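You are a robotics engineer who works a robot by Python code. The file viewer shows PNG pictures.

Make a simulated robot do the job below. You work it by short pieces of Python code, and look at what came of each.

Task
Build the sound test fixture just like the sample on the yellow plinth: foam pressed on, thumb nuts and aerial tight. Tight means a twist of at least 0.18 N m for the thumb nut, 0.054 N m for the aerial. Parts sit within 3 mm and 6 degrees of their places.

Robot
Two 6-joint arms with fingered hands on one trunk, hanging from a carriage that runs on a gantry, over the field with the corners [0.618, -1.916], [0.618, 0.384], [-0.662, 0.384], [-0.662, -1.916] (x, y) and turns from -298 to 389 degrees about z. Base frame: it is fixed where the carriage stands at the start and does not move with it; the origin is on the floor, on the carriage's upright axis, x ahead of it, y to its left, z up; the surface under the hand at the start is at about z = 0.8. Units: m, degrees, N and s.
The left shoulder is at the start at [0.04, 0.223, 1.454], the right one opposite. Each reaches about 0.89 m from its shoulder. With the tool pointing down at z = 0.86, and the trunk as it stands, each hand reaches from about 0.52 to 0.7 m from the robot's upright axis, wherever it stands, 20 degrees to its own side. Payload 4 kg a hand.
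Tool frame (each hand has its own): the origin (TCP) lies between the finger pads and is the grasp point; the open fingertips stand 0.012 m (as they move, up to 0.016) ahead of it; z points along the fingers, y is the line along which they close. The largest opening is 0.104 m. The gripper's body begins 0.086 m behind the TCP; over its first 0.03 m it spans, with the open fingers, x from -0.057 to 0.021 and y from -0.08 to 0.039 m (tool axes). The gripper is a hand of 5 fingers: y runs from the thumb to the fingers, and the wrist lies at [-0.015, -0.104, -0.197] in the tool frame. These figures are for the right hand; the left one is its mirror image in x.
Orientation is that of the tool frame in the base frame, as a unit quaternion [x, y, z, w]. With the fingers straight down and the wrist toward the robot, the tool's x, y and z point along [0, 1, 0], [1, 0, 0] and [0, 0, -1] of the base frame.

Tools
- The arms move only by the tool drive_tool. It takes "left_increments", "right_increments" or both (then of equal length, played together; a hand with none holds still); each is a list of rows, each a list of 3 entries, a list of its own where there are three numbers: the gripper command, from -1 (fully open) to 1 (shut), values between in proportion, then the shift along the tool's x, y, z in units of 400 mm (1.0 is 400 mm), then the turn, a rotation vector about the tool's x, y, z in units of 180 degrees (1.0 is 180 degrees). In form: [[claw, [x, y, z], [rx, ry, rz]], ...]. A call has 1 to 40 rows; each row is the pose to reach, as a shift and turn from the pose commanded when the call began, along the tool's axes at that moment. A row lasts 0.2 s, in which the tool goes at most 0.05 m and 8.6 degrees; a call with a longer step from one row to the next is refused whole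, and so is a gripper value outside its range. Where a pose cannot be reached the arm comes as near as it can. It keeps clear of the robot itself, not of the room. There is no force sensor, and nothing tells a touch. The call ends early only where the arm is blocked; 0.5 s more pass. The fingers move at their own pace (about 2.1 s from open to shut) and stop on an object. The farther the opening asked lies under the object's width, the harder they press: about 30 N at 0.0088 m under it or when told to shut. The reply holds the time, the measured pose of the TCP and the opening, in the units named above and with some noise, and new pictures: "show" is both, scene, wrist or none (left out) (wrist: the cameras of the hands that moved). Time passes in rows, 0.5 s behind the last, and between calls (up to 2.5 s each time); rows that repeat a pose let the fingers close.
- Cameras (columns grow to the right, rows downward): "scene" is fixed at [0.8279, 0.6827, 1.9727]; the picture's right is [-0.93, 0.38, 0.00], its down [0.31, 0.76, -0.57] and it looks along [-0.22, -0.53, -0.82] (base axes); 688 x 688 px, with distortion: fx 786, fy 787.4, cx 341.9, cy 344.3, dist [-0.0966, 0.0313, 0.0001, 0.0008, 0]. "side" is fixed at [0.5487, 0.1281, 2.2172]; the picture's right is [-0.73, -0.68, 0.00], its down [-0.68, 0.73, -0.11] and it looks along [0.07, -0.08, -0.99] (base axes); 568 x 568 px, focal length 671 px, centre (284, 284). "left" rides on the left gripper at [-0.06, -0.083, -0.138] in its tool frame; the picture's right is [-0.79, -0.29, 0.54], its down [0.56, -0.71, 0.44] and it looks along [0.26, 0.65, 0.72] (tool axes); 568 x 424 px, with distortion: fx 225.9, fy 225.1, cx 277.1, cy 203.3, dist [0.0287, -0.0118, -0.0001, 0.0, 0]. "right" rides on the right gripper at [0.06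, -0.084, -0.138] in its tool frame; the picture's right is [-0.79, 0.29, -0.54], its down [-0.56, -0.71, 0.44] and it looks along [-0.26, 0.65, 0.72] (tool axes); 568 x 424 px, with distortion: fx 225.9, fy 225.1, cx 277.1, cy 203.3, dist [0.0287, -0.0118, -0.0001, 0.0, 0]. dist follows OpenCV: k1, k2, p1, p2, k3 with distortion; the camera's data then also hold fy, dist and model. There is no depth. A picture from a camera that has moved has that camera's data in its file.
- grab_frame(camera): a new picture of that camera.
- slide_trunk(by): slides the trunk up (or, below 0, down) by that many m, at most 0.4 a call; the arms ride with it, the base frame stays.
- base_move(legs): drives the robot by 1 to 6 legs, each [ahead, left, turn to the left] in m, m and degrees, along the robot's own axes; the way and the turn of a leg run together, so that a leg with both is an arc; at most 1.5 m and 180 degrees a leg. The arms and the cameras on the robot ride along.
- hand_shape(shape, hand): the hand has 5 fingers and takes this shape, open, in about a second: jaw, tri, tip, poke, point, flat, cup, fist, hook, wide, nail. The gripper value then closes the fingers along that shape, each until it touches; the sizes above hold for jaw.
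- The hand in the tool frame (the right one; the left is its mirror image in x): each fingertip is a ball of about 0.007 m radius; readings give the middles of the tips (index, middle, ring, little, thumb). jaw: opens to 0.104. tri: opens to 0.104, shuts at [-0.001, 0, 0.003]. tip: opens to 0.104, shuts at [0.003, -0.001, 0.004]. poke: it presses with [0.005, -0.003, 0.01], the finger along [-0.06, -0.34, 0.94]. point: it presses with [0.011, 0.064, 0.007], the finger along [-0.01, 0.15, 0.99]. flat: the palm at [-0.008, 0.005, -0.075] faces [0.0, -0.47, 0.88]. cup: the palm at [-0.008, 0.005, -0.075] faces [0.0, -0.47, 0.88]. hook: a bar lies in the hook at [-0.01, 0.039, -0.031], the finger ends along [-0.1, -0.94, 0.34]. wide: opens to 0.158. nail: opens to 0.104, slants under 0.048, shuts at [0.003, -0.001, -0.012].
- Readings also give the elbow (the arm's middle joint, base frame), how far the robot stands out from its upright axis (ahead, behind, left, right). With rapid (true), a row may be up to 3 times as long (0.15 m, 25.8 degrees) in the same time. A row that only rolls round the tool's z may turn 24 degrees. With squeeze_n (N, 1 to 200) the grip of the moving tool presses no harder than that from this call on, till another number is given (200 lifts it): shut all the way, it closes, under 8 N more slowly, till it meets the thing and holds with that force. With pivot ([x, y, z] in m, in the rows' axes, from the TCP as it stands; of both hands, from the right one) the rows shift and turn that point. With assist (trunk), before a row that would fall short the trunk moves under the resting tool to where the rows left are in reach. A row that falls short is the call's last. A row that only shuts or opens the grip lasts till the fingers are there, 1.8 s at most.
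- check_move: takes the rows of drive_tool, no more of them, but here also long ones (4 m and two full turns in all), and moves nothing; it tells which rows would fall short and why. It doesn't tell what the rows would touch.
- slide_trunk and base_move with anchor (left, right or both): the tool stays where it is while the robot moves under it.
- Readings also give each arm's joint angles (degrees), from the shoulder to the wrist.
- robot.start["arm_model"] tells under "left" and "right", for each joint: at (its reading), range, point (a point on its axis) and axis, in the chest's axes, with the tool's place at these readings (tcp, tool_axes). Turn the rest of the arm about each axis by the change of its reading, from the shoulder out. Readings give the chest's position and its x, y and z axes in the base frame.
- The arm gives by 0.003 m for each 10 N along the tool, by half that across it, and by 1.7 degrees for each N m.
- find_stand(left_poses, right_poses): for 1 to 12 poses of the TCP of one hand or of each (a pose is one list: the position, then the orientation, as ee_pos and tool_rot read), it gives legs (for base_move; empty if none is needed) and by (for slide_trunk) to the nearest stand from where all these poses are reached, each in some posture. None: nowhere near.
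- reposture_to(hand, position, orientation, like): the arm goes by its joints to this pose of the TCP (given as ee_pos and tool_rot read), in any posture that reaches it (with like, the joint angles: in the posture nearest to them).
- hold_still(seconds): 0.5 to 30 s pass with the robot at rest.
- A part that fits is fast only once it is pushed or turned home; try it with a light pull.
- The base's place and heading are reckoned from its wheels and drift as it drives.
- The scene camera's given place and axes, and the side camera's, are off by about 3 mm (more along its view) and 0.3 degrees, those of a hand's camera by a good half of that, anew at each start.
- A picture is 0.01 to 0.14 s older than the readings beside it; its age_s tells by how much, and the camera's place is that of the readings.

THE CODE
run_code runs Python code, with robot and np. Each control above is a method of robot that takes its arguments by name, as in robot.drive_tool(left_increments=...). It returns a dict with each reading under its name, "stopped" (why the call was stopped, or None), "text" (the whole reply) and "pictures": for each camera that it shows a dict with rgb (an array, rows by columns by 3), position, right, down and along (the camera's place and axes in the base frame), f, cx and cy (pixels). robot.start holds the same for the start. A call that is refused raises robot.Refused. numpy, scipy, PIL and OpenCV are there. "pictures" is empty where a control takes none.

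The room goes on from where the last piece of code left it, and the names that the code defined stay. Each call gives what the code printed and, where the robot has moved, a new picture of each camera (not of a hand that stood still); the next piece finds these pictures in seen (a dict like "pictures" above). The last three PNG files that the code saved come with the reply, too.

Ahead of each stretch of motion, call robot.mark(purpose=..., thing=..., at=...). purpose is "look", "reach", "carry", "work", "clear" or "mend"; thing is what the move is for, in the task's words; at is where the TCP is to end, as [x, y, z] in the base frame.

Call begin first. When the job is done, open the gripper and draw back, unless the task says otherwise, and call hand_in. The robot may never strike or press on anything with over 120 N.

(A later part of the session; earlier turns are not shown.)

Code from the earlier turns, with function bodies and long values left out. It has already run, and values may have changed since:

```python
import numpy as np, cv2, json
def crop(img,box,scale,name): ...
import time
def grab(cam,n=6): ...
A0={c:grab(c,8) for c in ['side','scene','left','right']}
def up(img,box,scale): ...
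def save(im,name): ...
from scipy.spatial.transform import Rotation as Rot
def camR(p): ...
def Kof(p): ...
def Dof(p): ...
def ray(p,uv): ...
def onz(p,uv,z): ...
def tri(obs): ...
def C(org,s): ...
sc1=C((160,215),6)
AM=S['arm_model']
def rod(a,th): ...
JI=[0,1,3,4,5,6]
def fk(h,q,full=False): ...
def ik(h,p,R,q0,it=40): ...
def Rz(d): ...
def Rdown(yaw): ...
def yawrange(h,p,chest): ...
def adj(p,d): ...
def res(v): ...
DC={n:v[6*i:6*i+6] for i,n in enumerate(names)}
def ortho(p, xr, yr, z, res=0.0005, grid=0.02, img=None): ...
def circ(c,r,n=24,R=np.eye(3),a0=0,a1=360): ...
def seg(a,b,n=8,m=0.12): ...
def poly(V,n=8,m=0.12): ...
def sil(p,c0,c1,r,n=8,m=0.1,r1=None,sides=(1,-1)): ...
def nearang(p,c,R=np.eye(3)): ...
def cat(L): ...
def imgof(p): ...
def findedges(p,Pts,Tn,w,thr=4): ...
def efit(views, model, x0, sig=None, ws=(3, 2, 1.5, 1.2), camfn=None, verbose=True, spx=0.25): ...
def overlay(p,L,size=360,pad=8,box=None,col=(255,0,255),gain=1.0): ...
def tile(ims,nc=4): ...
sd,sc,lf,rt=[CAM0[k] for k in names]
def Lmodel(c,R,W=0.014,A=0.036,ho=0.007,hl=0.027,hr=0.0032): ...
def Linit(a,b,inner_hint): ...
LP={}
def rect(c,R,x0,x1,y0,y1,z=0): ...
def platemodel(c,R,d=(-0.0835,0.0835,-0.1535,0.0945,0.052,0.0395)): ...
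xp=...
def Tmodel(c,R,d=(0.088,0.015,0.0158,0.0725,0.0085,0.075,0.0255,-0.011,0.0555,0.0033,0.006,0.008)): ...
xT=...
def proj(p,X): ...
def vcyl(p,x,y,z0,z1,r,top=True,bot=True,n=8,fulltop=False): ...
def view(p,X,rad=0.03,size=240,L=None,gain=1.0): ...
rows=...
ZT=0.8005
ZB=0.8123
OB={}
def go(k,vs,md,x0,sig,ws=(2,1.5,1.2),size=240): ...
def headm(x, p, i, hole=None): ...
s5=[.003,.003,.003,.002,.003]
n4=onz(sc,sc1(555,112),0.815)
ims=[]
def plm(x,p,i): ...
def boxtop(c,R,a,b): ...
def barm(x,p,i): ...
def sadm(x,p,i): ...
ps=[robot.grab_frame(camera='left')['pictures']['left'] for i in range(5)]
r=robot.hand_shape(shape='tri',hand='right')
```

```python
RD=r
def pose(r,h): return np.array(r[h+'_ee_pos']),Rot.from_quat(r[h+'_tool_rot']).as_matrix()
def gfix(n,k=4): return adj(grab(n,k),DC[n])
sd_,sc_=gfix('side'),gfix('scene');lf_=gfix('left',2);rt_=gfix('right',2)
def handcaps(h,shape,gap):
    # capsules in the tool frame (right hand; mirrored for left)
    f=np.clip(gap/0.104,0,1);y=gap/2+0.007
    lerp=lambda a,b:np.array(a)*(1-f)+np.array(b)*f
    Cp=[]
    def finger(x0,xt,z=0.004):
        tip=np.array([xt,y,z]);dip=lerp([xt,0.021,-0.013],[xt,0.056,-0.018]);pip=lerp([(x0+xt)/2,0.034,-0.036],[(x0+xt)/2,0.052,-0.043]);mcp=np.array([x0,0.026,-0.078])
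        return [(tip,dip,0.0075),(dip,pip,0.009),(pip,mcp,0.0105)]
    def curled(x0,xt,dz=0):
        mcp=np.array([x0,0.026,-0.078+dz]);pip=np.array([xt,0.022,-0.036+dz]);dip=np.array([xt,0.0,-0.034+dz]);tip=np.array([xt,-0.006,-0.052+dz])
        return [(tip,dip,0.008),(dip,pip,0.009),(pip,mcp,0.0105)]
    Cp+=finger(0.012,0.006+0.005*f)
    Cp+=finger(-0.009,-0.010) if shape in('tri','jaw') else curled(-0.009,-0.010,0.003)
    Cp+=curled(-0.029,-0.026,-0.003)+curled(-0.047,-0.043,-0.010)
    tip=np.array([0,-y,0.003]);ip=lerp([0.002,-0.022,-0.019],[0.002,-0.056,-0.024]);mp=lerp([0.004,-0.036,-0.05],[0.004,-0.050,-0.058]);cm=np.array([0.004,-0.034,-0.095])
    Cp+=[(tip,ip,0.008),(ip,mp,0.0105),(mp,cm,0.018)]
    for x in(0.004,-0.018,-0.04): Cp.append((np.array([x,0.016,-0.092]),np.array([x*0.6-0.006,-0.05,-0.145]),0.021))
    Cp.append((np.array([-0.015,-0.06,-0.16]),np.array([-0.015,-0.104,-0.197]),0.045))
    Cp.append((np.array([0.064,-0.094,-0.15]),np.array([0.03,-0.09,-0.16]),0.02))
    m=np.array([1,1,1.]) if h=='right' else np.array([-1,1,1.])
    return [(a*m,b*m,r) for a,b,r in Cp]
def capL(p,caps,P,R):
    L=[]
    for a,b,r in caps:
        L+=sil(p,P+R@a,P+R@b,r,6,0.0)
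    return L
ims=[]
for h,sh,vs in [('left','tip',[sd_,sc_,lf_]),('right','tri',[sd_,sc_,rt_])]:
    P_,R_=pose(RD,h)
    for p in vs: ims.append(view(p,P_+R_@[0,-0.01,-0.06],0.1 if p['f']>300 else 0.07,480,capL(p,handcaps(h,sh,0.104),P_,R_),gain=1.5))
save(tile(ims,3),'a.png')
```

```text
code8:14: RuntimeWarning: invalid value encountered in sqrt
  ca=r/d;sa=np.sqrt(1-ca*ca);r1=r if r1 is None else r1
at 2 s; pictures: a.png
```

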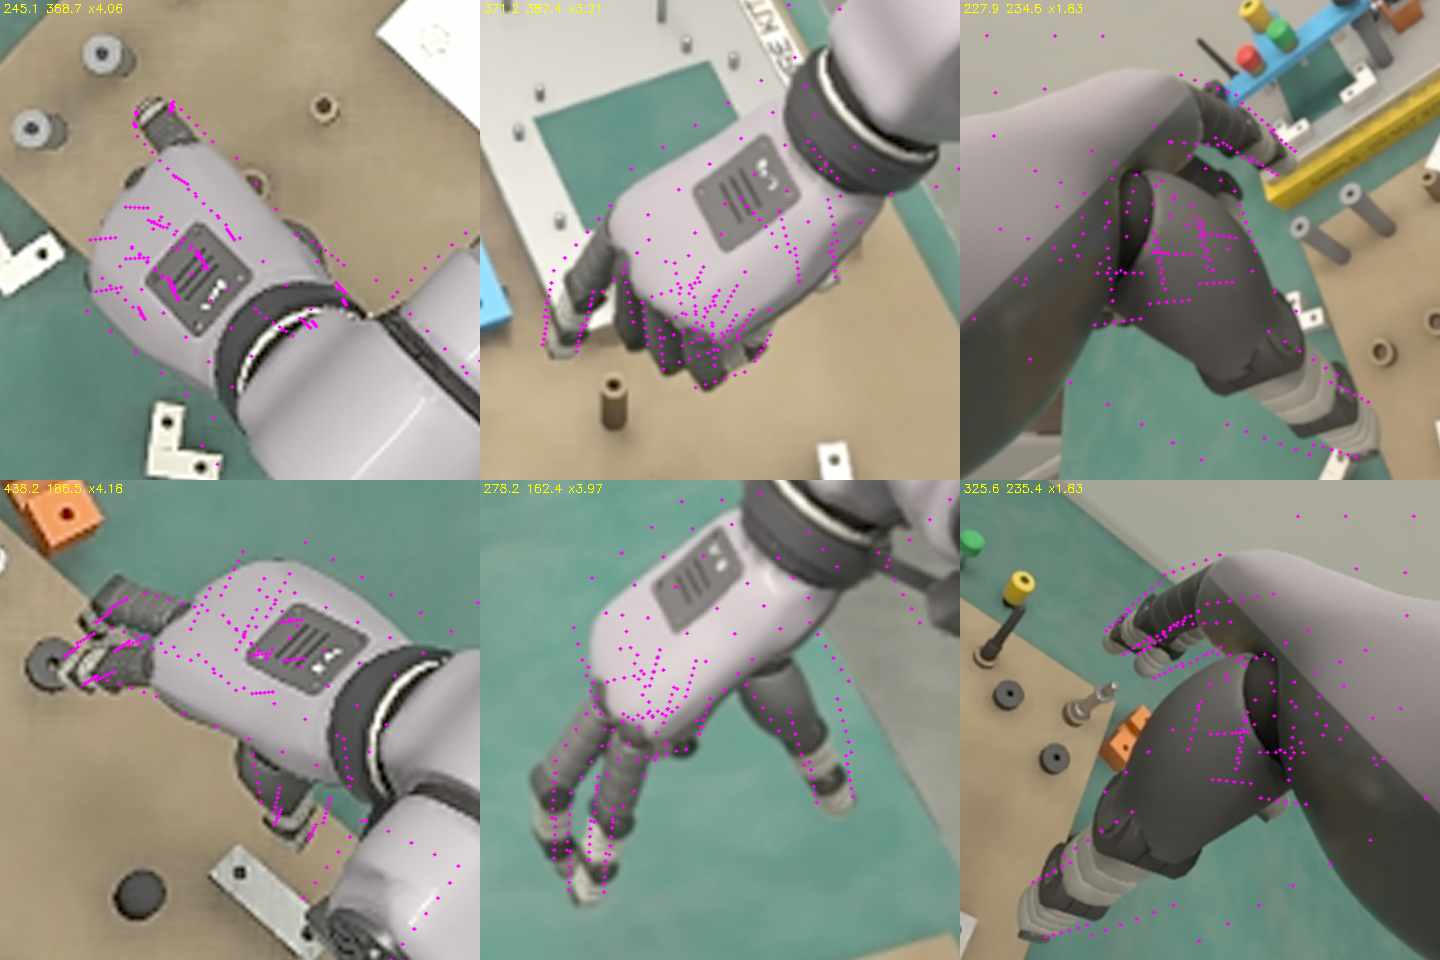

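```python
def brod(a,th):
    K=np.array([[0,-a[2],a[1]],[a[2],0,-a[0]],[-a[1],a[0],0]])
    return np.eye(3)+np.sin(th)[:,None,None]*K+(1-np.cos(th))[:,None,None]*(K@K)
def bfk(h,Q):
    m=AM[h];N=len(Q);R=np.tile(np.eye(3),(N,1,1));t=np.zeros((N,3));pts=[];axs=[]
    for i in JI:
        p=np.array(m['point'][i]);a=np.array(m['axis'][i]);a=a/np.linalg.norm(a)
        pts.append(R@p+t);axs.append(R@a)
        Ri=brod(a,np.radians(Q[:,i]-m['at'][i]))
        t=np.einsum('nij,nj->ni',R,p-Ri@p)+t;R=R@Ri
    T=np.array(m['tool_axes']).T;U,_,Vt=np.linalg.svd(T);T=U@Vt
    return R@np.array(m['tcp'])+t,R@T,np.stack(pts,1),np.stack(axs,1)
def bik(h,Pp,Rr,Q0=None,it=45):
    N=len(Pp);Q=np.tile(AM[h]['at'],(N,1)).astype(float) if Q0 is None else np.array(Q0,float)*np.ones((N,1))
    rg=np.array(AM[h]['range']);act=np.arange(N);E=np.zeros(N);SV=np.zeros(N)
    for k in range(it):
        pp,RR,pts,axs=bfk(h,Q[act])
        e=np.c_[Pp[act]-pp,0.25*Rot.from_matrix(Rr[act]@RR.transpose(0,2,1)).as_rotvec()]
        E[act]=np.linalg.norm(e,axis=1)
        J=np.concatenate([np.cross(axs,pp[:,None]-pts),0.25*axs],2)
        dq=np.linalg.solve(J@J.transpose(0,2,1)+1e-5*np.eye(6),(J@e[:,:,None]))[:,:,0]
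        dq*=np.minimum(1,0.3/(np.abs(dq).max(1)+1e-12))[:,None]
        Q[np.ix_(act,JI)]+=np.degrees(dq);Q=np.clip(Q,rg[:,0],rg[:,1])
        act=act[E[act]>3e-5]
        if len(act)==0:break
    mg=np.minimum(Q-rg[:,0],rg[:,1]-Q)[:,JI]
    mg[:,2]=np.minimum(mg[:,2],(Q[:,3]-25)*0.5)
    mg=np.c_[mg,np.abs(Q[:,5])-5]
    return Q,np.where(E<2e-4,mg.min(1),-E*1000)
def Rt(yaw,tilt=0): return Rdown(yaw)@rod([0,1,0],np.radians(tilt))
def standsearch(h,poses,xs,ys,hs,zs,top=10):
    G=np.array([(x,y,hd,z) for x in xs for y in ys for hd in hs for z in zs])
    Rb=brod(np.array([0,0,1.]),np.radians(-G[:,2]));M=[]
    for p,R in poses:
        Pp=np.einsum('nij,nj->ni',Rb,np.array(p)-G[:,[0,1,3]]);M.append(bik(h,Pp,Rb@R)[1])
    M=np.array(M).T;o=np.argsort(-M.min(1))
    for i in o[:top]: print(G[i],M[i].round(0))
    return G,M
posesL=[((0.725,0.105,0.822),Rt(36)),((0.725,0.105,0.9),Rt(36)),((0.593,0.014,0.837),Rt(0)),
 ((0.535,0.295,0.81),Rt(36)),((0.575,-0.066,0.837),Rt(-90)),((0.575,-0.066,0.92),Rt(-90)),
 ((0.535,0.21,0.822),Rt(-105)),((0.465,-0.045,0.837),Rt(0)),((0.465,-0.045,0.95),Rt(0)),
 ((0.66,0.28,0.81),Rt(-13,-25)),((0.465,0.014,0.837),Rt(0,-25)),((0.465,0.014,0.95),Rt(0,-25)),
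 ((0.70,0.23,0.87),Rt(0)),((0.70,0.18,0.99),Rt(0)),((0.49,-0.09,1.0),Rt(-20)),((0.49,-0.09,0.88),Rt(-20))]
print(Rt(0,-25)[:,2])
t=time.time()
G,M=standsearch('left',posesL,np.arange(-0.04,0.13,0.04),np.arange(-0.3,0.01,0.05),[0,15,30],[1.35,1.40,1.4544])
print(time.time()-t)
m=G[:,2]==0;o=np.argsort(-M[m].min(1))
for i in o[:6]: print(G[m][i],M[m][i].round(0))
```

```text
[ 0.     -0.4226 -0.9063]
[ 0.12 -0.25  0.    1.35] [ 18.  26.  22.  32.  14.   3.  10.   5. -26. -63.  24.   7.  24.  34. -65.   1.]
[ 0.08 -0.25  0.    1.35] [ 11.  20.  22.  28.  16.   5.   7.   7.  -0. -97.  29.  11.  17.  29. -30.   4.]
[ 0.12 -0.25  0.    1.4 ] [  12.   21.   22.   26.   21.    9.    7.    9.    1. -103.   34.   14.   18.   32.  -35.    5.]
[ 0.04 -0.2   0.    1.4 ] [ -28.    6.   16.   21.   15.   15.  -29.    3.  -51. -109.   29.   23.    5.   22.  -83.   -4.]
[ 0.   -0.2   0.    1.35] [ -35.    1.   16.   22.   13.   13.  -32.    2.  -49. -112.   29.   23.   -5.   18.  -69.   -7.]
[ 0.04 -0.2   0.    1.35] [   1.   13.   15.   27.   19.    8.    3.   -8.  -85.  -70.   29.   16.   13.   25. -112.  -38.]
[ 0.12   -0.2     0.      1.4544] [   1.   16.   15.   22.   19.   17.   -1.    3.  -61.  -92.   29.   21.   15.   30. -112.  -11.]
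[ 0.04 -0.25  0.    1.35] [  -1.   12.   22.   24.   19.    8.  -30.    9.    3. -115.   35.   17.    7.   23.    0.    6.]
[ 0.12 -0.3   0.    1.35] [  17.   25.   31.   28.   14.    5.    7.   19.    5. -116.   27.   12.   19.   32.    2.   16.]
[ 0.08   -0.2     0.      1.4544] [-120.    8.   16.   18.   14.   19.  -35.    4.  -39. -115.   28.   26.    5.   25.  -80.    1.]
1.3818516731262207
[ 0.12 -0.25  0.    1.35] [ 18.  26.  22.  32.  14.   3.  10.   5. -26. -63.  24.   7.  24.  34. -65.   1.]
[ 0.08 -0.25  0.    1.35] [ 11.  20.  22.  28.  16.   5.   7.   7.  -0. -97.  29.  11.  17.  29. -30.   4.]
[ 0.12 -0.25  0.    1.4 ] [  12.   21.   22.   26.   21.    9.    7.    9.    1. -103.   34.   14.   18.   32.  -35.    5.]
[ 0.04 -0.2   0.    1.4 ] [ -28.    6.   16.   21.   15.   15.  -29.    3.  -51. -109.   29.   23.    5.   22.  -83.   -4.]
[ 0.   -0.2   0.    1.35] [ -35.    1.   16.   22.   13.   13.  -32.    2.  -49. -112.   29.   23.   -5.   18.  -69.   -7.]
[ 0.04 -0.2   0.    1.35] [   1.   13.   15.   27.   19.    8.    3.   -8.  -85.  -70.   29.   16.   13.   25. -112.  -38.]
at 2 s; pictures: none, as the robot has not moved
```

```python
def standsearch2(h,tasks,xs,ys,hs,zs,top=10):
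    G=np.array([(x,y,hd,z) for x in xs for y in ys for hd in hs for z in zs])
    Rb=brod(np.array([0,0,1.]),np.radians(-G[:,2]));M=[];Wc=[]
    for opts in tasks:
        mo=[]
        for poses in opts:
            mo.append(np.min([bik(h,np.einsum('nij,nj->ni',Rb,np.array(p)-G[:,[0,1,3]]),Rb@R,it=30)[1] for p,R in poses],0))
        M.append(np.max(mo,0));Wc.append(np.argmax(mo,0))
    M=np.array(M).T;Wc=np.array(Wc).T;o=np.argsort(-M.min(1))
    for i in o[:top]: print(G[i],M[i].round(0),Wc[i])
    return G,M,Wc
def ud(p,z2,R): return [(p,R),((p[0],p[1],z2),R)]
tasks=[[ud((0.725,0.105,0.822),0.88,Rt(36))+ud((0.593,0.014,0.837),0.88,Rt(0))],
 [ud((0.535,0.295,0.81),0.88,Rt(36))+ud((0.575,-0.066,0.837),0.89,Rt(-90)),ud((0.535,0.295,0.81),0.88,Rt(126))+ud((0.593,-0.045,0.837),0.89,Rt(0))],
 [ud((0.535,0.21,0.822),0.88,Rt(-105))+ud((0.465,-0.045,0.837),0.88,Rt(0))],
 [ud((0.66,0.28,0.81),0.9,Rt(-13,25))+ud((0.465,0.014,0.837),0.89,Rt(0,25))],
 [ud((0.70,0.23,0.87),0.93,Rt(y)) for y in(-30,0,30)],
 [ud((0.49,-0.09,0.88),0.99,Rt(y)) for y in(-90,-60,-30,0,30,60)],
 [ud((0.49,0.06,0.88),0.99,Rt(y)) for y in(-90,-60,-30,0,30,60)]]
t=time.time()
G,M,Wc=standsearch2('left',tasks,np.arange(-0.0,0.17,0.03),np.arange(-0.3,0.11,0.05),[-30,-15,0,15],[1.35,1.40,1.4544,1.5])
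print(time.time()-t)
m=G[:,2]==0;o=np.argsort(-M[m].min(1))
for i in o[:8]: print(G[m][i],M[m][i].round(0),Wc[m][i])
```

```text
[  0.09    -0.15   -30.       1.4544] [17. 16. 14. 12. 25. 14. 17.] [0 1 0 0 2 0 5]
[  0.09  -0.25 -15.     1.4 ] [17. 25. 12. 18. 22. 14. 13.] [0 0 0 0 2 0 5]
[ -0.    -0.15 -30.     1.4 ] [12. 15. 15. 17. 21. 21. 14.] [0 0 0 0 1 0 4]
[  0.06    -0.15   -30.       1.4544] [13. 19. 16. 11. 22. 18. 16.] [0 0 0 0 1 0 4]
[ -0.   -0.1 -30.    1.4] [11. 25. 14. 13. 24. 22. 17.] [0 0 0 0 1 0 4]
[  0.03  -0.2  -15.     1.35] [14. 18. 13. 10. 22. 12. 25.] [0 0 0 0 1 1 0]
[  0.06  -0.2  -15.     1.4 ] [12. 23. 12. 10. 21. 13. 24.] [0 0 0 0 1 1 0]
[  0.12    -0.15   -30.       1.4544] [21. 12. 10. 10. 28. 10. 17.] [0 1 0 0 2 0 5]
[  0.15    -0.25   -15.       1.4544] [17. 19. 12.  9. 23. 12. 17.] [0 0 0 0 1 0 5]
[  0.12    -0.2    -15.       1.4544] [14. 24. 10.  9. 23. 17. 21.] [0 0 0 0 1 0 0]
5.46569299697876
[ 0.12 -0.3   0.    1.35] [17. 11.  4. 12. 21.  7. 23.] [0 1 0 0 2 1 0]
[ 0.12 -0.25  0.    1.4 ] [12. 13.  6.  3. 18.  9. 19.] [0 0 0 0 2 1 0]
[ 0.15 -0.3   0.    1.35] [22.  8.  6. 11. 25.  3. 22.] [0 0 0 0 2 0 0]
[ 0.15 -0.25  0.    1.4 ] [17. 12.  5.  1. 23.  9. 21.] [0 0 0 0 1 1 0]
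[ 0.15 -0.3   0.    1.4 ] [16. 14.  0. 14. 20.  8. 27.] [0 0 0 0 2 1 0]
[ 0.09 -0.25  0.    1.35] [13.  8.  4.  0. 19.  2. 17.] [0 1 0 0 2 2 1]
[ 0.06 -0.25  0.    1.35] [ 6. 10. -7.  2. 14.  4. 23.] [0 0 0 0 2 2 1]
[ 0.12   -0.2     0.      1.4544] [ 1. 18. -5. -9. 15.  4. 22.] [0 0 0 0 1 1 1]
at 2 s; pictures: none, as the robot has not moved
```

```python
tasksB=[[ud((0.714,-0.382,0.819),0.92,Rt(-19))+ud((0.545,-0.13,0.846),0.90,Rt(0))],
 [ud((0.533,-0.251,0.83),0.92,Rt(y))+ud((0.70,-0.314,0.885),0.92,Rt(y)) for y in(-30,0,30)],
 [ud((0.70,-0.314,0.885),0.92,Rt(y,60)) for y in(-30,0,30,60,90)],
 [ud((0.545,-0.095,0.847),0.92,Rt(0,-30))],
 [ud((0.481,-0.296,0.823),0.90,Rt(0))],
 [ud((0.459,-0.23,0.822),0.90,Rt(y)) for y in(-30,0,30,60)],
 [[((0.568,-0.13,0.877),Rt(y+d)) for d in(-75,-35,0,35,75)] for y in(-20,0,20,40)],
 [[((0.522,-0.13,0.877),Rt(y+d)) for d in(-75,-35,0,35,75)] for y in(-20,0,20,40)]]
t=time.time()
G,M,Wc=standsearch2('right',tasksB,np.arange(-0.0,0.17,0.03),np.arange(-0.15,0.21,0.05),[-15,0,15,30],[1.35,1.40,1.4544,1.5])
print(time.time()-t)
m=G[:,2]==0;o=np.argsort(-M[m].min(1))
for i in o[:8]: print(G[m][i],M[m][i].round(0),Wc[m][i])
```

```text
[ 0.06    0.     30.      1.4544] [12. 27. 11. 12. 15. 29. 24. 20.] [0 1 0 0 0 0 3 3]
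[-0.   -0.05 30.    1.35] [21. 24. 11.  8. 14. 18. 20. 16.] [0 0 1 0 0 0 2 3]
[ 0.09    0.     30.      1.4544] [17. 29.  8.  9. 11. 25. 21. 17.] [0 0 0 0 0 0 3 3]
[ 0.12  0.   30.    1.5 ] [12. 26.  9.  8. 10. 24. 19. 16.] [0 0 0 0 0 0 3 3]
[ 0.12    0.1    15.      1.4544] [ 8. 25.  8.  8. 16. 27. 19. 19.] [0 1 0 0 0 0 2 3]
[ 0.09  0.1  15.    1.4 ] [13. 27. 15.  7. 10. 22. 19. 17.] [0 0 0 0 0 0 2 2]
[ 0.06  0.1  15.    1.4 ] [ 6. 24. 12. 10. 19. 25. 21. 18.] [0 1 0 0 0 0 2 2]
[ 0.09 -0.05 30.    1.5 ] [10. 25. 10.  6. 17. 25. 16. 12.] [0 1 0 0 0 3 3 3]
[ 0.15    0.1    15.      1.4544] [14. 28. 10.  6. 12. 22. 19. 18.] [0 0 0 0 0 0 3 3]
[-0.    0.05 15.    1.35] [ 5. 22. 18.  6. 26. 27. 16. 13.] [0 1 0 0 0 3 2 2]
7.468405485153198
[0.12 0.15 0.   1.4 ] [ 0. 21.  8. -4. 32. 33. 11. 10.] [0 1 0 0 0 3 2 2]
[0.12 0.2  0.   1.35] [ 4. 23.  9.  6. -7. 33. 16. 15.] [0 0 0 0 0 3 1 1]
[0.15 0.2  0.   1.4 ] [ -2.  22. -10.   8.  21.  35.  17.  18.] [0 0 0 0 0 3 1 2]
[0.06 0.15 0.   1.35] [-15.  16.   6.   0.  31.  35.  11.   9.] [0 0 0 0 0 3 0 0]
[0.09 0.2  0.   1.35] [-16.  18. -15.   8.  31.  35.  17.  16.] [0 0 0 0 0 3 1 1]
[0.09 0.15 0.   1.35] [  4.  22.  14. -17.  27.  30.  10.   9.] [0 1 0 0 0 3 0 2]
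[0.09 0.15 0.   1.4 ] [-18.  16. -11.   2.  35.  34.  12.  11.] [0 1 0 0 0 3 2 2]
[0.15 0.15 0.   1.4 ] [ 10.  25.  14. -21.  28.  29.  10.   9.] [0 1 0 0 0 3 2 2]
at 2 s; pictures: none, as the robot has not moved
```

```python
ims=[]
def boardm(x,p,i): return poly(rect(np.array([0,0,x[4]]),np.eye(3),*x[:4]),30,0.03)
go('board',[sd,sc,lf,rt],boardm,[0.4175,0.7435,-0.3505,0.2635,ZB],[.003]*5,ws=(2,1.2,1.0),size=400)
def ringm(x,p,i): return vcyl(p,x[0],x[1],ZB,x[2],x[3],n=4,fulltop=True)+[circ(x[:3],x[4],14)]
save(tile(ims,2),'a.png');ims=[]
go('h_yel',[sd,sc,rt],ringm,[0.7006,-0.159,0.828,0.0125,0.0085],[.003]*3+[.002]*2)
go('h_p1',[sd,sc,lf],ringm,[0.7006,0.1245,0.85,0.0075,0.0035],[.003,.003,.01]+[.002]*2,ws=(3,2,1.2))
go('h_p2',[sd,lf],ringm,[0.6055,0.1245,0.85,0.0075,0.0035],[.003,.003,.01]+[.002]*2,ws=(3,2,1.2))
go('h_b1',[sc,lf],ringm,[0.6055,0.180,0.826,0.010,0.0065],[.003,.003,.005]+[.002]*2)
go('h_b2',[sc,lf],ringm,[0.6055,0.230,0.826,0.010,0.0065],[.003,.003,.005]+[.002]*2)
def foamm(x,p,i): return vcyl(p,x[0],x[1],ZB+0.001,ZB+x[2],x[3],n=5,top=False)+[circ([x[0],x[1],ZB+x[4]],x[3]*0.8,7,a0=nearang(p,[x[0],x[1],ZB])+130,a1=nearang(p,[x[0],x[1],ZB])+230)]
go('foam',[sd,sc,rt],foamm,[0.533,-0.249,0.018,0.0115,0.026],[.003,.003,.0001,.002,.004])
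def micm(x,p,i):
    return vcyl(p,x[0],x[1],x[3]+0.003,x[2],0.003,n=4,bot=False)+[circ([x[0],x[1],x[3]],x[4],9,a0=nearang(p,[x[0],x[1],ZB])-120,a1=nearang(p,[x[0],x[1],ZB])+120)]+vcyl(p,x[0],x[1],ZB,ZB+x[6],x[5],top=False,n=3)
go('mic',[sd,sc,rt],micm,[0.7006,-0.3143,0.889,0.871,0.0085,0.012,0.012],[.002,.002,.003,.003,.002,.002,.003])
def aerm(x,p,i):
    return sil(p,[x[0],x[1],ZB+0.036],[x[0],x[1],x[2]-0.003],x[3],8,r1=x[4])+sil(p,[x[0],x[1],ZB+0.015],[x[0],x[1],ZB+0.026],x[5],5)+vcyl(p,x[0],x[1],ZB,ZB+0.007,x[6],top=False,n=2)
go('aer',[sd,sc,rt],aerm,[0.7006,-0.213,0.902,0.005,0.0035,0.007,0.0105],[.002,.002,.0001,.002,.002,.002,.002])
save(tile(ims,5),'b.png')
```

```text
board fit [ 0.4167  0.745  -0.3539  0.2642  0.8118] sd [0.0001 0.0001 0.0001 0.0001 0.0001] ['82/120 0.13', '112/120 0.15', '42/120 0.11', '44/120 0.11']
h_yel fit [ 0.7001 -0.1587  0.8285  0.0101  0.0099] sd [0.0001 0.0001 0.0002 0.0001 0.0001] ['47/47 0.15', '41/47 0.22', '43/47 0.32']
h_p1 fit [0.7007 0.1248 0.8507 0.0032 0.0032] sd [0.0001 0.0001 0.0002 0.0001 0.0001] ['47/47 0.10', '36/47 0.08', '36/47 0.14']
h_p2 fit [0.6061 0.1247 0.849  0.0034 0.0034] sd [0.0002 0.0001 0.0006 0.0001 0.0001] ['47/47 0.15', '36/47 0.05']
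h_b1 fit [0.6057 0.1797 0.8264 0.0096 0.0059] sd [0.0001 0.0001 0.0002 0.0001 0.0001] ['37/47 0.15', '47/47 0.14']
h_b2 fit [0.6056 0.2296 0.8265 0.0095 0.006 ] sd [0.0001 0.0001 0.0002 0.0001 0.0001] ['40/47 0.13', '42/47 0.14']
foam fit [ 0.5331 -0.2547  0.018   0.0121  0.0223] sd [0.0001 0.0001 0.0001 0.0001 0.0005] ['24/24 0.09', '24/24 0.30', '24/24 0.08']
mic fit [ 0.7011 -0.3148  0.8853  0.8696  0.009   0.0132  0.012 ] sd [0.0001 0.0002 0.0003 0.0004 0.0002 0.0001 0.003 ] ['39/39 0.20', '35/39 0.18', '35/39 0.32']
aer fit [ 0.701  -0.2131  0.902   0.005   0.0038  0.0073  0.0116] sd [0.0001 0.0001 0.0001 0.0002 0.0001 0.0001 0.0001] ['34/37 0.16', '35/37 0.09', '36/37 0.05']
at 2 s; pictures: a.png, b.png
```

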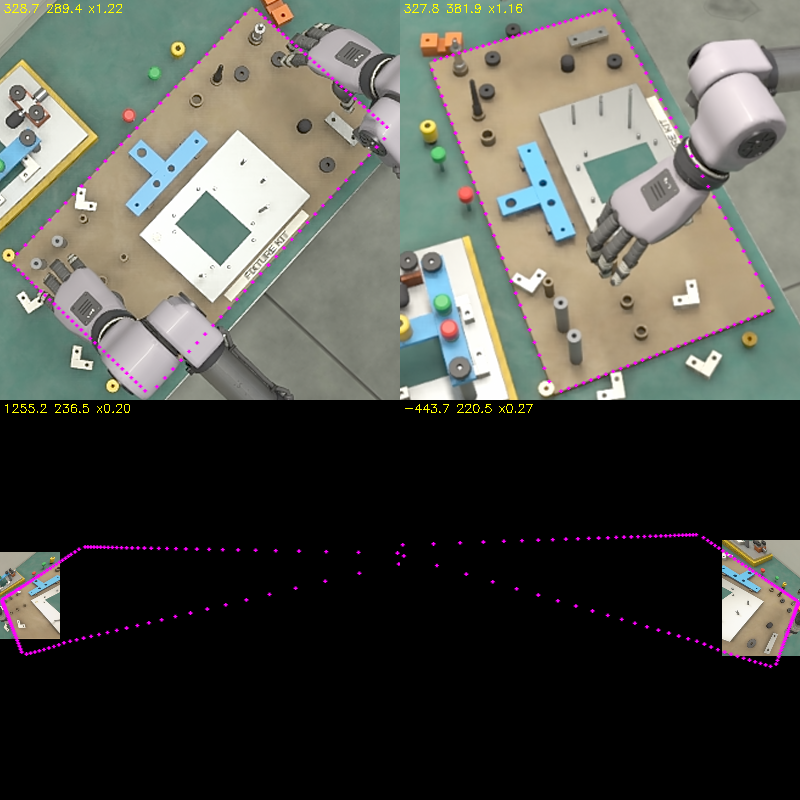

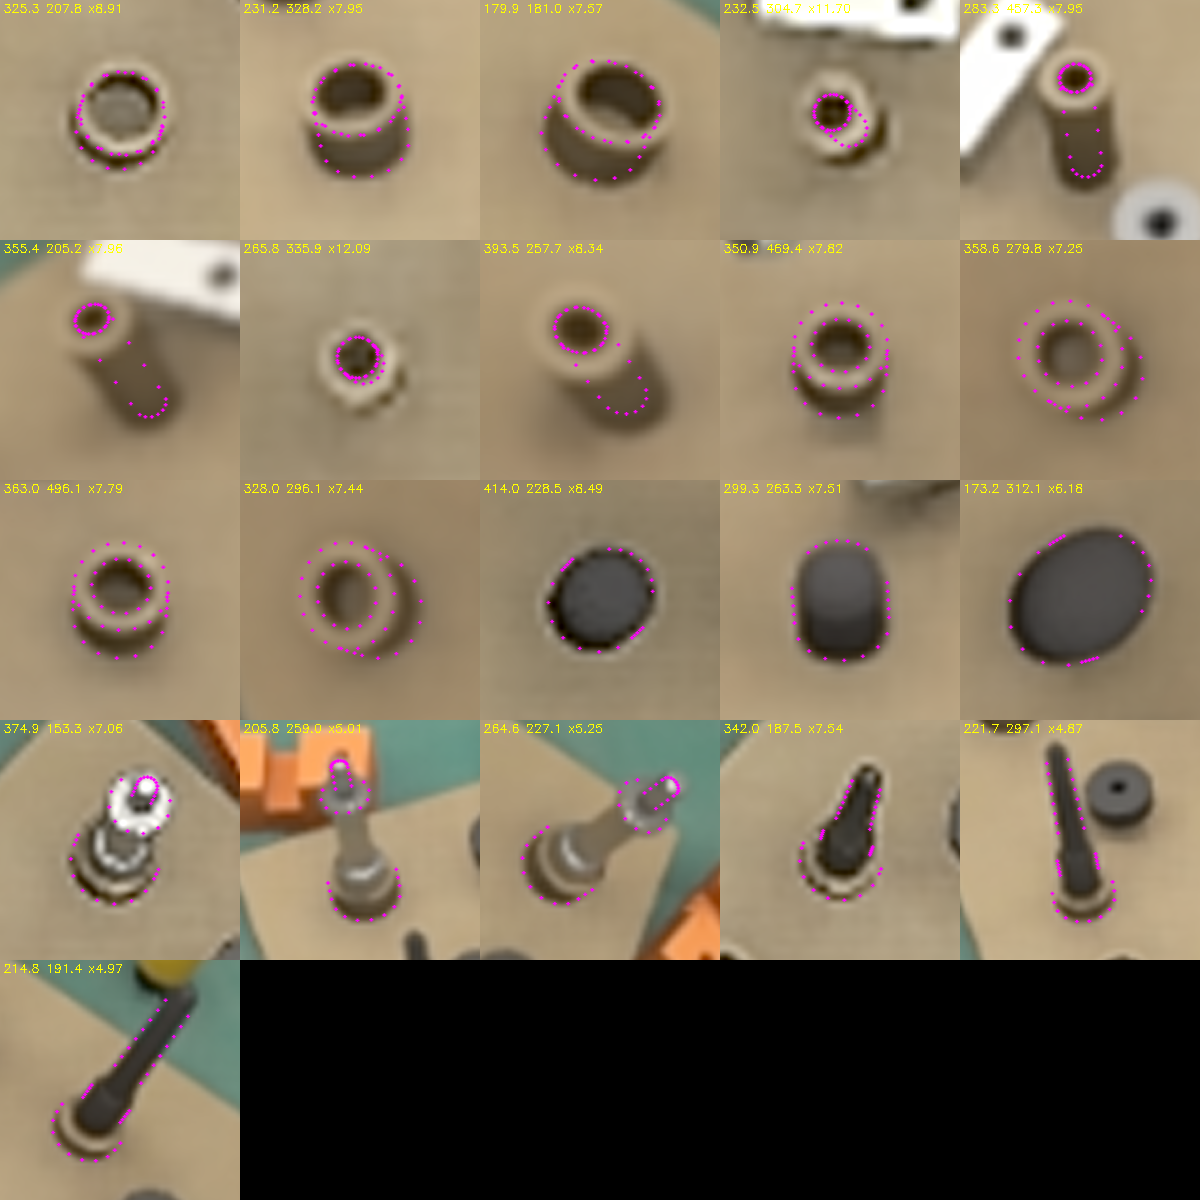

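```python
TW=[np.eye(3),np.zeros(3)]      # world(map) <- odometry
HE={}
for h in('left','right'):
    Rc=camR(A0[h]);HE[h]=np.r_[Rc@DC[h][:3],Rc@DC[h][3:]]
def mkcam(p,pos,Rc):
    q={k:v for k,v in p.items() if k!='_R'};q['position']=np.array(pos);q['right'],q['down'],q['along']=Rc.copy();return q
def adj(p,d): return mkcam(p,np.array(p['position'])+d[:3],camR(p)@Rot.from_rotvec(d[3:6]).as_matrix().T)
def hcam(h,p,he=None,tw=None):
    he=HE[h] if he is None else he;Rw,t_=tw or TW;Rc=camR(p)
    q=adj(p,np.r_[Rc.T@he[:3],Rc.T@he[3:]]);return mkcam(q,Rw@q['position']+t_,camR(q)@Rw.T)
def wpose(h,r=None):
    p,R=pose(r or RD,h);return TW[0]@p+TW[1],TW[0]@R
def yawof(R): return np.degrees(np.arctan2(R[1,1],R[0,1]))
def rv(R): return np.degrees(Rot.from_matrix(R).as_rotvec())
CMD={h:pose(RD,h) for h in('left','right')};GR={'left':-1.,'right':-1.}
def sync(h): CMD[h]=pose(RD,h)
def cmdw(h): return TW[0]@CMD[h][0]+TW[1],TW[0]@CMD[h][1]
def g_of(gap): return float(np.clip(1-2*gap/0.104,-1,1))
def status(h):
    p,R=wpose(h);pc,Rc=cmdw(h)
    print(h,'t=%.1f'%RD['time_s'],'pos',p,'yaw %.2f'%yawof(R),'z-axis',R[:,2],'| meas-cmd mm',((p-pc)*1000).round(2),'deg',rv(R@Rc.T).round(2),'gap',RD[h+'_finger_gap'],'stopped',RD['stopped'])
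def mkrows(h,poses,grips):
    p0,R0_=CMD[h];rows=[]
    for (p,R),g in zip(poses,grips):
        po=TW[0].T@(np.array(p)-TW[1]);Ro=TW[0].T@R
        rows.append([float(g),[float(a) for a in R0_.T@(po-p0)/0.4],[float(a) for a in rv(R0_.T@Ro)/180]])
    return rows,(po,Ro)
def play(h,poses,grips=None,quiet=False,**kw):
    global RD
    if grips is None: grips=GR[h]
    if np.isscalar(grips): grips=[grips]*len(poses)
    for s in range(0,len(poses),40):
        rows,last=mkrows(h,poses[s:s+40],grips[s:s+40])
        RD=robot.drive_tool(**{h+'_increments':rows},**kw)
        CMD[h]=last;GR[h]=grips[min(s+39,len(grips)-1)]
        if RD['stopped']:
            print('STOPPED',RD['text']);raise RuntimeError('stopped')
    if not quiet: status(h)
    return RD
def path(h,wps,v=0.04,w=8.0,blend=0.03,acc=0.4,vend=None,start=None):
    # smooth rows through world waypoints [(p,R),...] from the commanded pose
    W=[start or cmdw(h)]+[(np.array(p,float),R) for p,R in wps]
    Pp=[];Qq=[];
    for (a,Ra),(b,Rb) in zip(W[:-1],W[1:]):
        d=Rot.from_matrix(Rb@Ra.T).as_rotvec();n=max(2,int(np.ceil(max(np.linalg.norm(b-a)/0.001,np.degrees(np.linalg.norm(d))/(w/v*0.001)))))
        s=np.arange(n)/n
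        Pp.append(a+s[:,None]*(b-a));Qq.append((Rot.from_rotvec(s[:,None]*d)*Rot.from_matrix(Ra)).as_quat())
    Pp=np.vstack(Pp+[W[-1][0][None]]);Qq=np.vstack(Qq+[Rot.from_matrix(W[-1][1]).as_quat()[None]])
    for i in range(1,len(Qq)):
        if Qq[i]@Qq[i-1]<0:Qq[i]*=-1
    Z=np.c_[Pp,Qq];N=len(Z);Zs=Z.copy();k=int(blend*1000)
    for i in range(N):
        m=min(k,i,N-1-i);Zs[i]=Z[i-m:i+m+1].mean(0)
    Rr=Rot.from_quat(Zs[:,3:])
    ds=np.maximum(np.linalg.norm(np.diff(Zs[:,:3],axis=0),axis=1)/v,np.degrees((Rr[1:]*Rr[:-1].inv()).magnitude())/w)
    s=np.r_[0,np.cumsum(ds+1e-9)];n=1
    while True:
        i=np.arange(n);u=np.minimum(1,np.minimum((i+1)*acc,(n-i)*acc*(vend or 1)))
        if u.sum()>=s[-1]:break
        n+=1
    sk=np.cumsum(u)*s[-1]/u.sum()
    out=np.stack([np.interp(sk,s,Zs[:,j]) for j in range(7)],1);out[-1]=Z[-1]
    return [(z[:3],Rot.from_quat(z[3:]).as_matrix()) for z in out]
def chestpose():
    return TW[0]@np.array(RD['chest position'])+TW[1],TW[0]@np.array(RD['chest axes']).T
def reach(h,poses):
    c,Rc=chestpose();q=np.array(RD[h+'_joint angles']);ms=[];dq=0
    for p,R in poses:
        Q,m=bik(h,(Rc.T@(np.array(p)-c))[None],(Rc.T@R)[None],q);dq=max(dq,np.abs(Q[0]-q).max());q=Q[0];ms.append(m[0])
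    return round(min(ms),1),round(dq,1),q.round(0)
def leg_to(x,y,hd):
    bx,by,bh=RD['robot x, y, heading'];b=TW[0]@np.array([bx,by,0])+TW[1];bh+=np.degrees(np.arctan2(TW[0][1,0],TW[0][0,0]))
    d=(Rz(-bh)@np.array([x-b[0],y-b[1],0]))[:2];th=np.radians(hd-bh)
    if abs(th)>1e-4: d=np.linalg.solve(np.array([[np.sin(th),-(1-np.cos(th))],[1-np.cos(th),np.sin(th)]])/th,d)
    return [float(d[0]),float(d[1]),float(hd-bh)]
lg=leg_to(0.07,0.0,30);print(lg)
robot.mark(purpose='reach',thing='orange microphone saddle',at=[0.714,-0.382,0.819])
RD=robot.base_move(legs=[lg],anchor='right');print(RD['text'])
```

```text
[0.06755238950164046, -0.01872892674447516, 30.0]
time_s: 5.8
left_ee_pos: [0.5213, 0.4077, 1.0147]
left_tool_rot: [0.548, 0.837, -0.001, 0.0]
left_finger_gap: 0.0994
left_shape: tip
left_fingertips: [[-0.0114, 0.0579, 0.0033], [0.0102, -0.0041, -0.0473], [0.0261, -0.0065, -0.0553], [0.041, -0.0102, -0.0624], [0.0008, -0.0596, 0.0018]]
left_joint angles: [20.1, -12.0, 0.0, 86.8, -12.2, -70.0, 0.7]
left_elbow: [0.1624, 0.2077, 1.1468]
right_ee_pos: [0.5616, -0.2669, 1.0137]
right_tool_rot: [0.706, 0.708, -0.001, 0.001]
right_finger_gap: 0.1038
right_shape: tri
right_fingertips: [[0.0105, 0.0577, 0.0027], [-0.0102, 0.0596, 0.0038], [-0.0261, -0.0084, -0.0551], [-0.0416, -0.0102, -0.0616], [0.0001, -0.0601, 0.0013]]
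right_joint angles: [-30.0, 46.2, 0.0, 122.8, 8.7, -60.9, 55.9]
right_elbow: [0.1958, -0.458, 1.231]
trunk travel left (down, up): [-0.627, 0.173]
robot x, y, heading: [0.0518, -0.0044, 23.6]
stands out: [0.659, 0.122, 0.289, 0.551]
chest position: [0.0531, -0.0038, 1.4542]
chest axes: [[0.9164, 0.4003, 0.0001], [-0.4003, 0.9164, 0.0001], [0.0, -0.0001, 1.0]]
cut short: leg 1
at 6 s; pictures: scene, left, side
```

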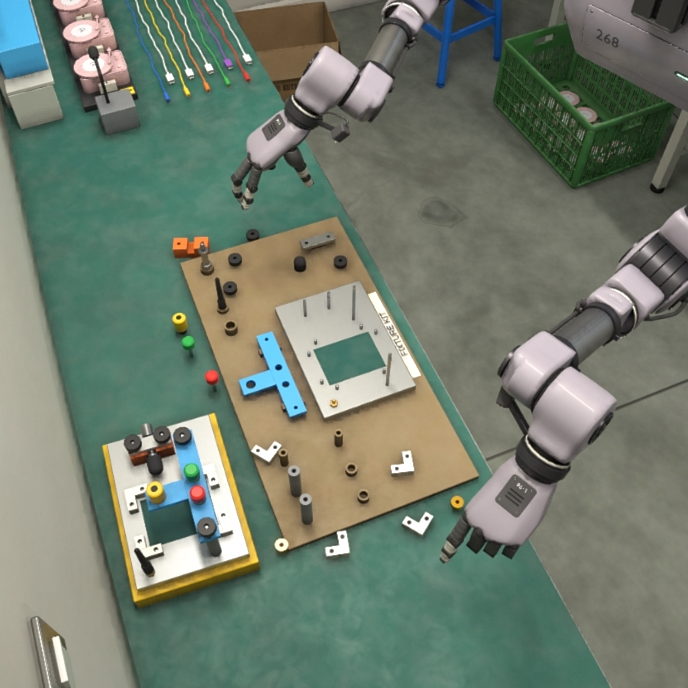

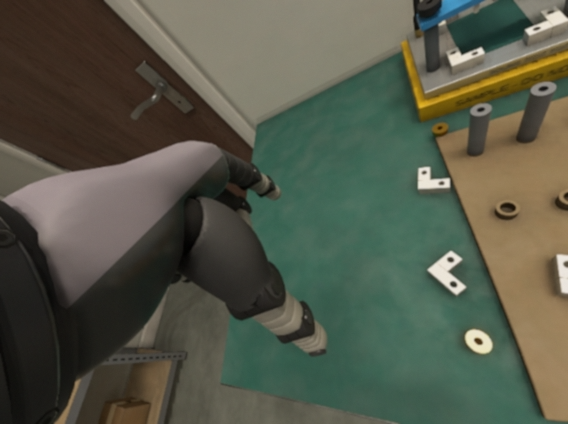

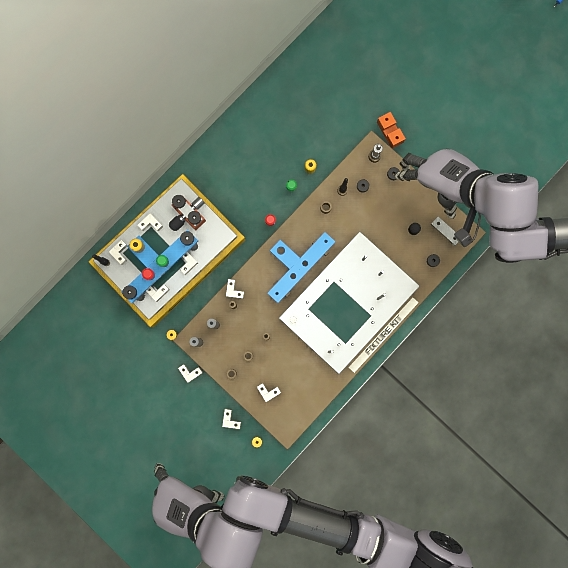

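```python
sync('left');sync('right')
print(RD['stopped'])
G,M,Wc=standsearch2('right',tasksB,[0.053,0.07,0.08],[-0.004,0.02],[23.6,30],[1.4544],top=12)
def handmask(h,p,extra=[]):
    P_,R_=wpose(h);m=np.zeros((424,568),np.uint8)
    pl=np.array([[568,195],[470,182],[400,150],[350,138],[322,150],[300,172],[310,205],[284,250],[262,292],[300,325],[340,312],[372,272],[420,335],[470,424],[568,424]])
    if h=='left': pl[:,0]=555-pl[:,0];pl[pl[:,0]<0,0]=0
    cv2.fillPoly(m,[pl],1)
    tips=np.array(RD[h+'_fingertips']);gap=abs(tips[0,1]-tips[4,1])-0.014
    for a,b,r in handcaps(h,RD[h+'_shape'],gap)[:15]+[(t_,t_+[0,0,-1e-3],0.009) for t_ in tips]:
        for s in np.linspace(0,1,8):
            X=P_+R_@(a+s*(b-a));d=(X-p['position'])@p['along'];u=proj(p,X)[0]
            cv2.circle(m,(int(u[0]),int(u[1])),int(1.15*r*p['f']/d+2),1,-1)
    return m>0
def hgrab(h,n=3):
    raw=grab(h,n);q=hcam(h,raw);q['mask']=handmask(h,q);q['raw']={k:raw[k] for k in raw if k not in('rgb','f32')};q['tool']=pose(RD,h);q['h']=h;return q
LM={}
LM['plate']=lambda p:platemodel(xp[:3],Rz(xp[3]),xp[4:])
LM['T']=lambda p:Tmodel(xT[:3],Rz(xT[3]),xT[4:])
LM['board']=lambda p:poly(rect(np.array([0,0,OB['board'][4]]),np.eye(3),*OB['board'][:4]),30,0.03)
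for k in LP: LM[k]=(lambda k:lambda p:Lmodel(LP[k][:3],Rz(LP[k][3]),*LP[k][4:]))(k)
for k in['post1','post2','nutA','nutB','nutC']: LM[k]=(lambda k:lambda p:headm(OB[k],p,0,0.0031))(k)
LM['bar']=lambda p:barm(OB['bar'],p,0)
LM['sad']=lambda p:sadm(OB['sad'],p,0)
for k in['h_b1','h_b2']: LM[k]=(lambda k:lambda p:ringm(OB[k],p,0))(k)
def lms(p,keys=None): return sum([LM[k](p) for k in (keys or LM)],[])
def localize(p,keys=None,sig=(0.003,0.4),ws=(4,2.5,1.5,1.2),verbose=True):
    L=lms(p,keys);Pts,Tn=cat(L);uv=proj(p,Pts);H,W=p['rgb'].shape[:2]
    ok=(uv[:,0]>4)&(uv[:,0]<W-5)&(uv[:,1]>4)&(uv[:,1]<H-5)&np.isfinite(uv[:,0]);L=[(Pts[ok],Tn[ok])]
    cf=lambda x,p,i:adj(p,np.r_[x[:3],np.radians(x[3:])])
    x=efit([p],lambda x,p,i:L,np.zeros(6),[sig[0]]*3+[sig[1]]*3,ws=ws,camfn=cf,verbose=False)
    q=cf(x,p,0);u,n,wt=findedges(q,*L[0],1.2);e=((proj(q,L[0][0])-u)*n).sum(1)
    if verbose: print('loc dpos mm',(x[:3]*1000).round(2),'deg',x[3:].round(3),'n',(wt>0).sum(),'med %.2f'%np.median(np.abs(e[wt>0])))
    return q
def full(p,L=None,s=2,gain=1.0,mask=False):
    im=cv2.resize(p['f32'].astype(np.float32),None,fx=s,fy=s,interpolation=cv2.INTER_CUBIC)
    im=(255*(np.clip(im,0,255)/255)**(1/gain)).astype(np.uint8).copy()
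    if mask and p.get('mask') is not None:
        cs,_=cv2.findContours(cv2.resize(p['mask'].astype(np.uint8),None,fx=s,fy=s,interpolation=cv2.INTER_NEAREST),cv2.RETR_LIST,cv2.CHAIN_APPROX_SIMPLE);cv2.drawContours(im,cs,-1,(0,255,255),1)
    if L:
        for q in (proj(p,cat(L)[0])+.5)*s-.5:
            if np.abs(q).max()<5000: cv2.circle(im,(int(round(q[0]*8)),int(round(q[1]*8))),9,(255,0,255),-1,cv2.LINE_AA,3)
    return im
pr=hgrab('right');pl=hgrab('left')
qr=localize(pr);ql=localize(pl)
save(full(qr,lms(qr),mask=True),'a.png');save(full(ql,lms(ql),mask=True),'b.png')
```

```text
None
[ 0.07    0.02   30.      1.4544] [13. 26. 11. 13. 11. 25. 26. 22.] [0 0 0 0 0 0 3 3]
[ 0.08    0.02   30.      1.4544] [14. 27. 12. 12.  9. 24. 25. 21.] [0 0 0 0 0 0 3 3]
[ 0.07   -0.004  30.      1.4544] [14. 27.  9. 10. 14. 28. 22. 18.] [0 0 0 0 0 0 3 3]
[ 0.08   -0.004  30.      1.4544] [15. 28.  8.  9. 13. 27. 22. 17.] [0 0 0 0 0 0 3 3]
[ 0.053   0.02   30.      1.4544] [10. 25.  7. 15. 13. 28. 27. 23.] [0 1 0 0 0 0 3 3]
[ 0.053  -0.004  23.6     1.4544] [ 8. 24.  8.  7. 25. 30. 18. 15.] [0 1 0 0 0 3 3 3]
[ 0.07    0.02   23.6     1.4544] [10. 26.  7.  8. 21. 29. 20. 17.] [0 1 0 0 0 0 3 3]
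[ 0.053   0.02   23.6     1.4544] [ 6. 24. 10. 10. 23. 30. 21. 18.] [0 1 0 0 0 0 3 3]
[ 0.07   -0.004  23.6     1.4544] [11. 26.  8.  5. 24. 28. 17. 13.] [0 1 0 0 0 1 3 3]
[ 0.08   -0.004  23.6     1.4544] [ 13.  27. -12.   4.  23.  27.  16.  12.] [0 1 0 0 0 1 3 3]
[ 0.08    0.02   23.6     1.4544] [ 12.  27. -21.   7.  20.  29.  19.  16.] [0 1 0 0 0 0 3 3]
[ 0.053  -0.004  30.      1.4544] [ 11.  26. -33.  12.  17.  31.  24.  20.] [0 1 0 0 0 0 3 3]
loc dpos mm [ 1.2  -1.06 -1.  ] deg [ 0.038 -0.012  0.025] n 491 med 0.09
loc dpos mm [ 0.13 -0.72  1.86] deg [-0.01  -0.014 -0.134] n 316 med 0.14
at 6 s; pictures: a.png, b.png
```

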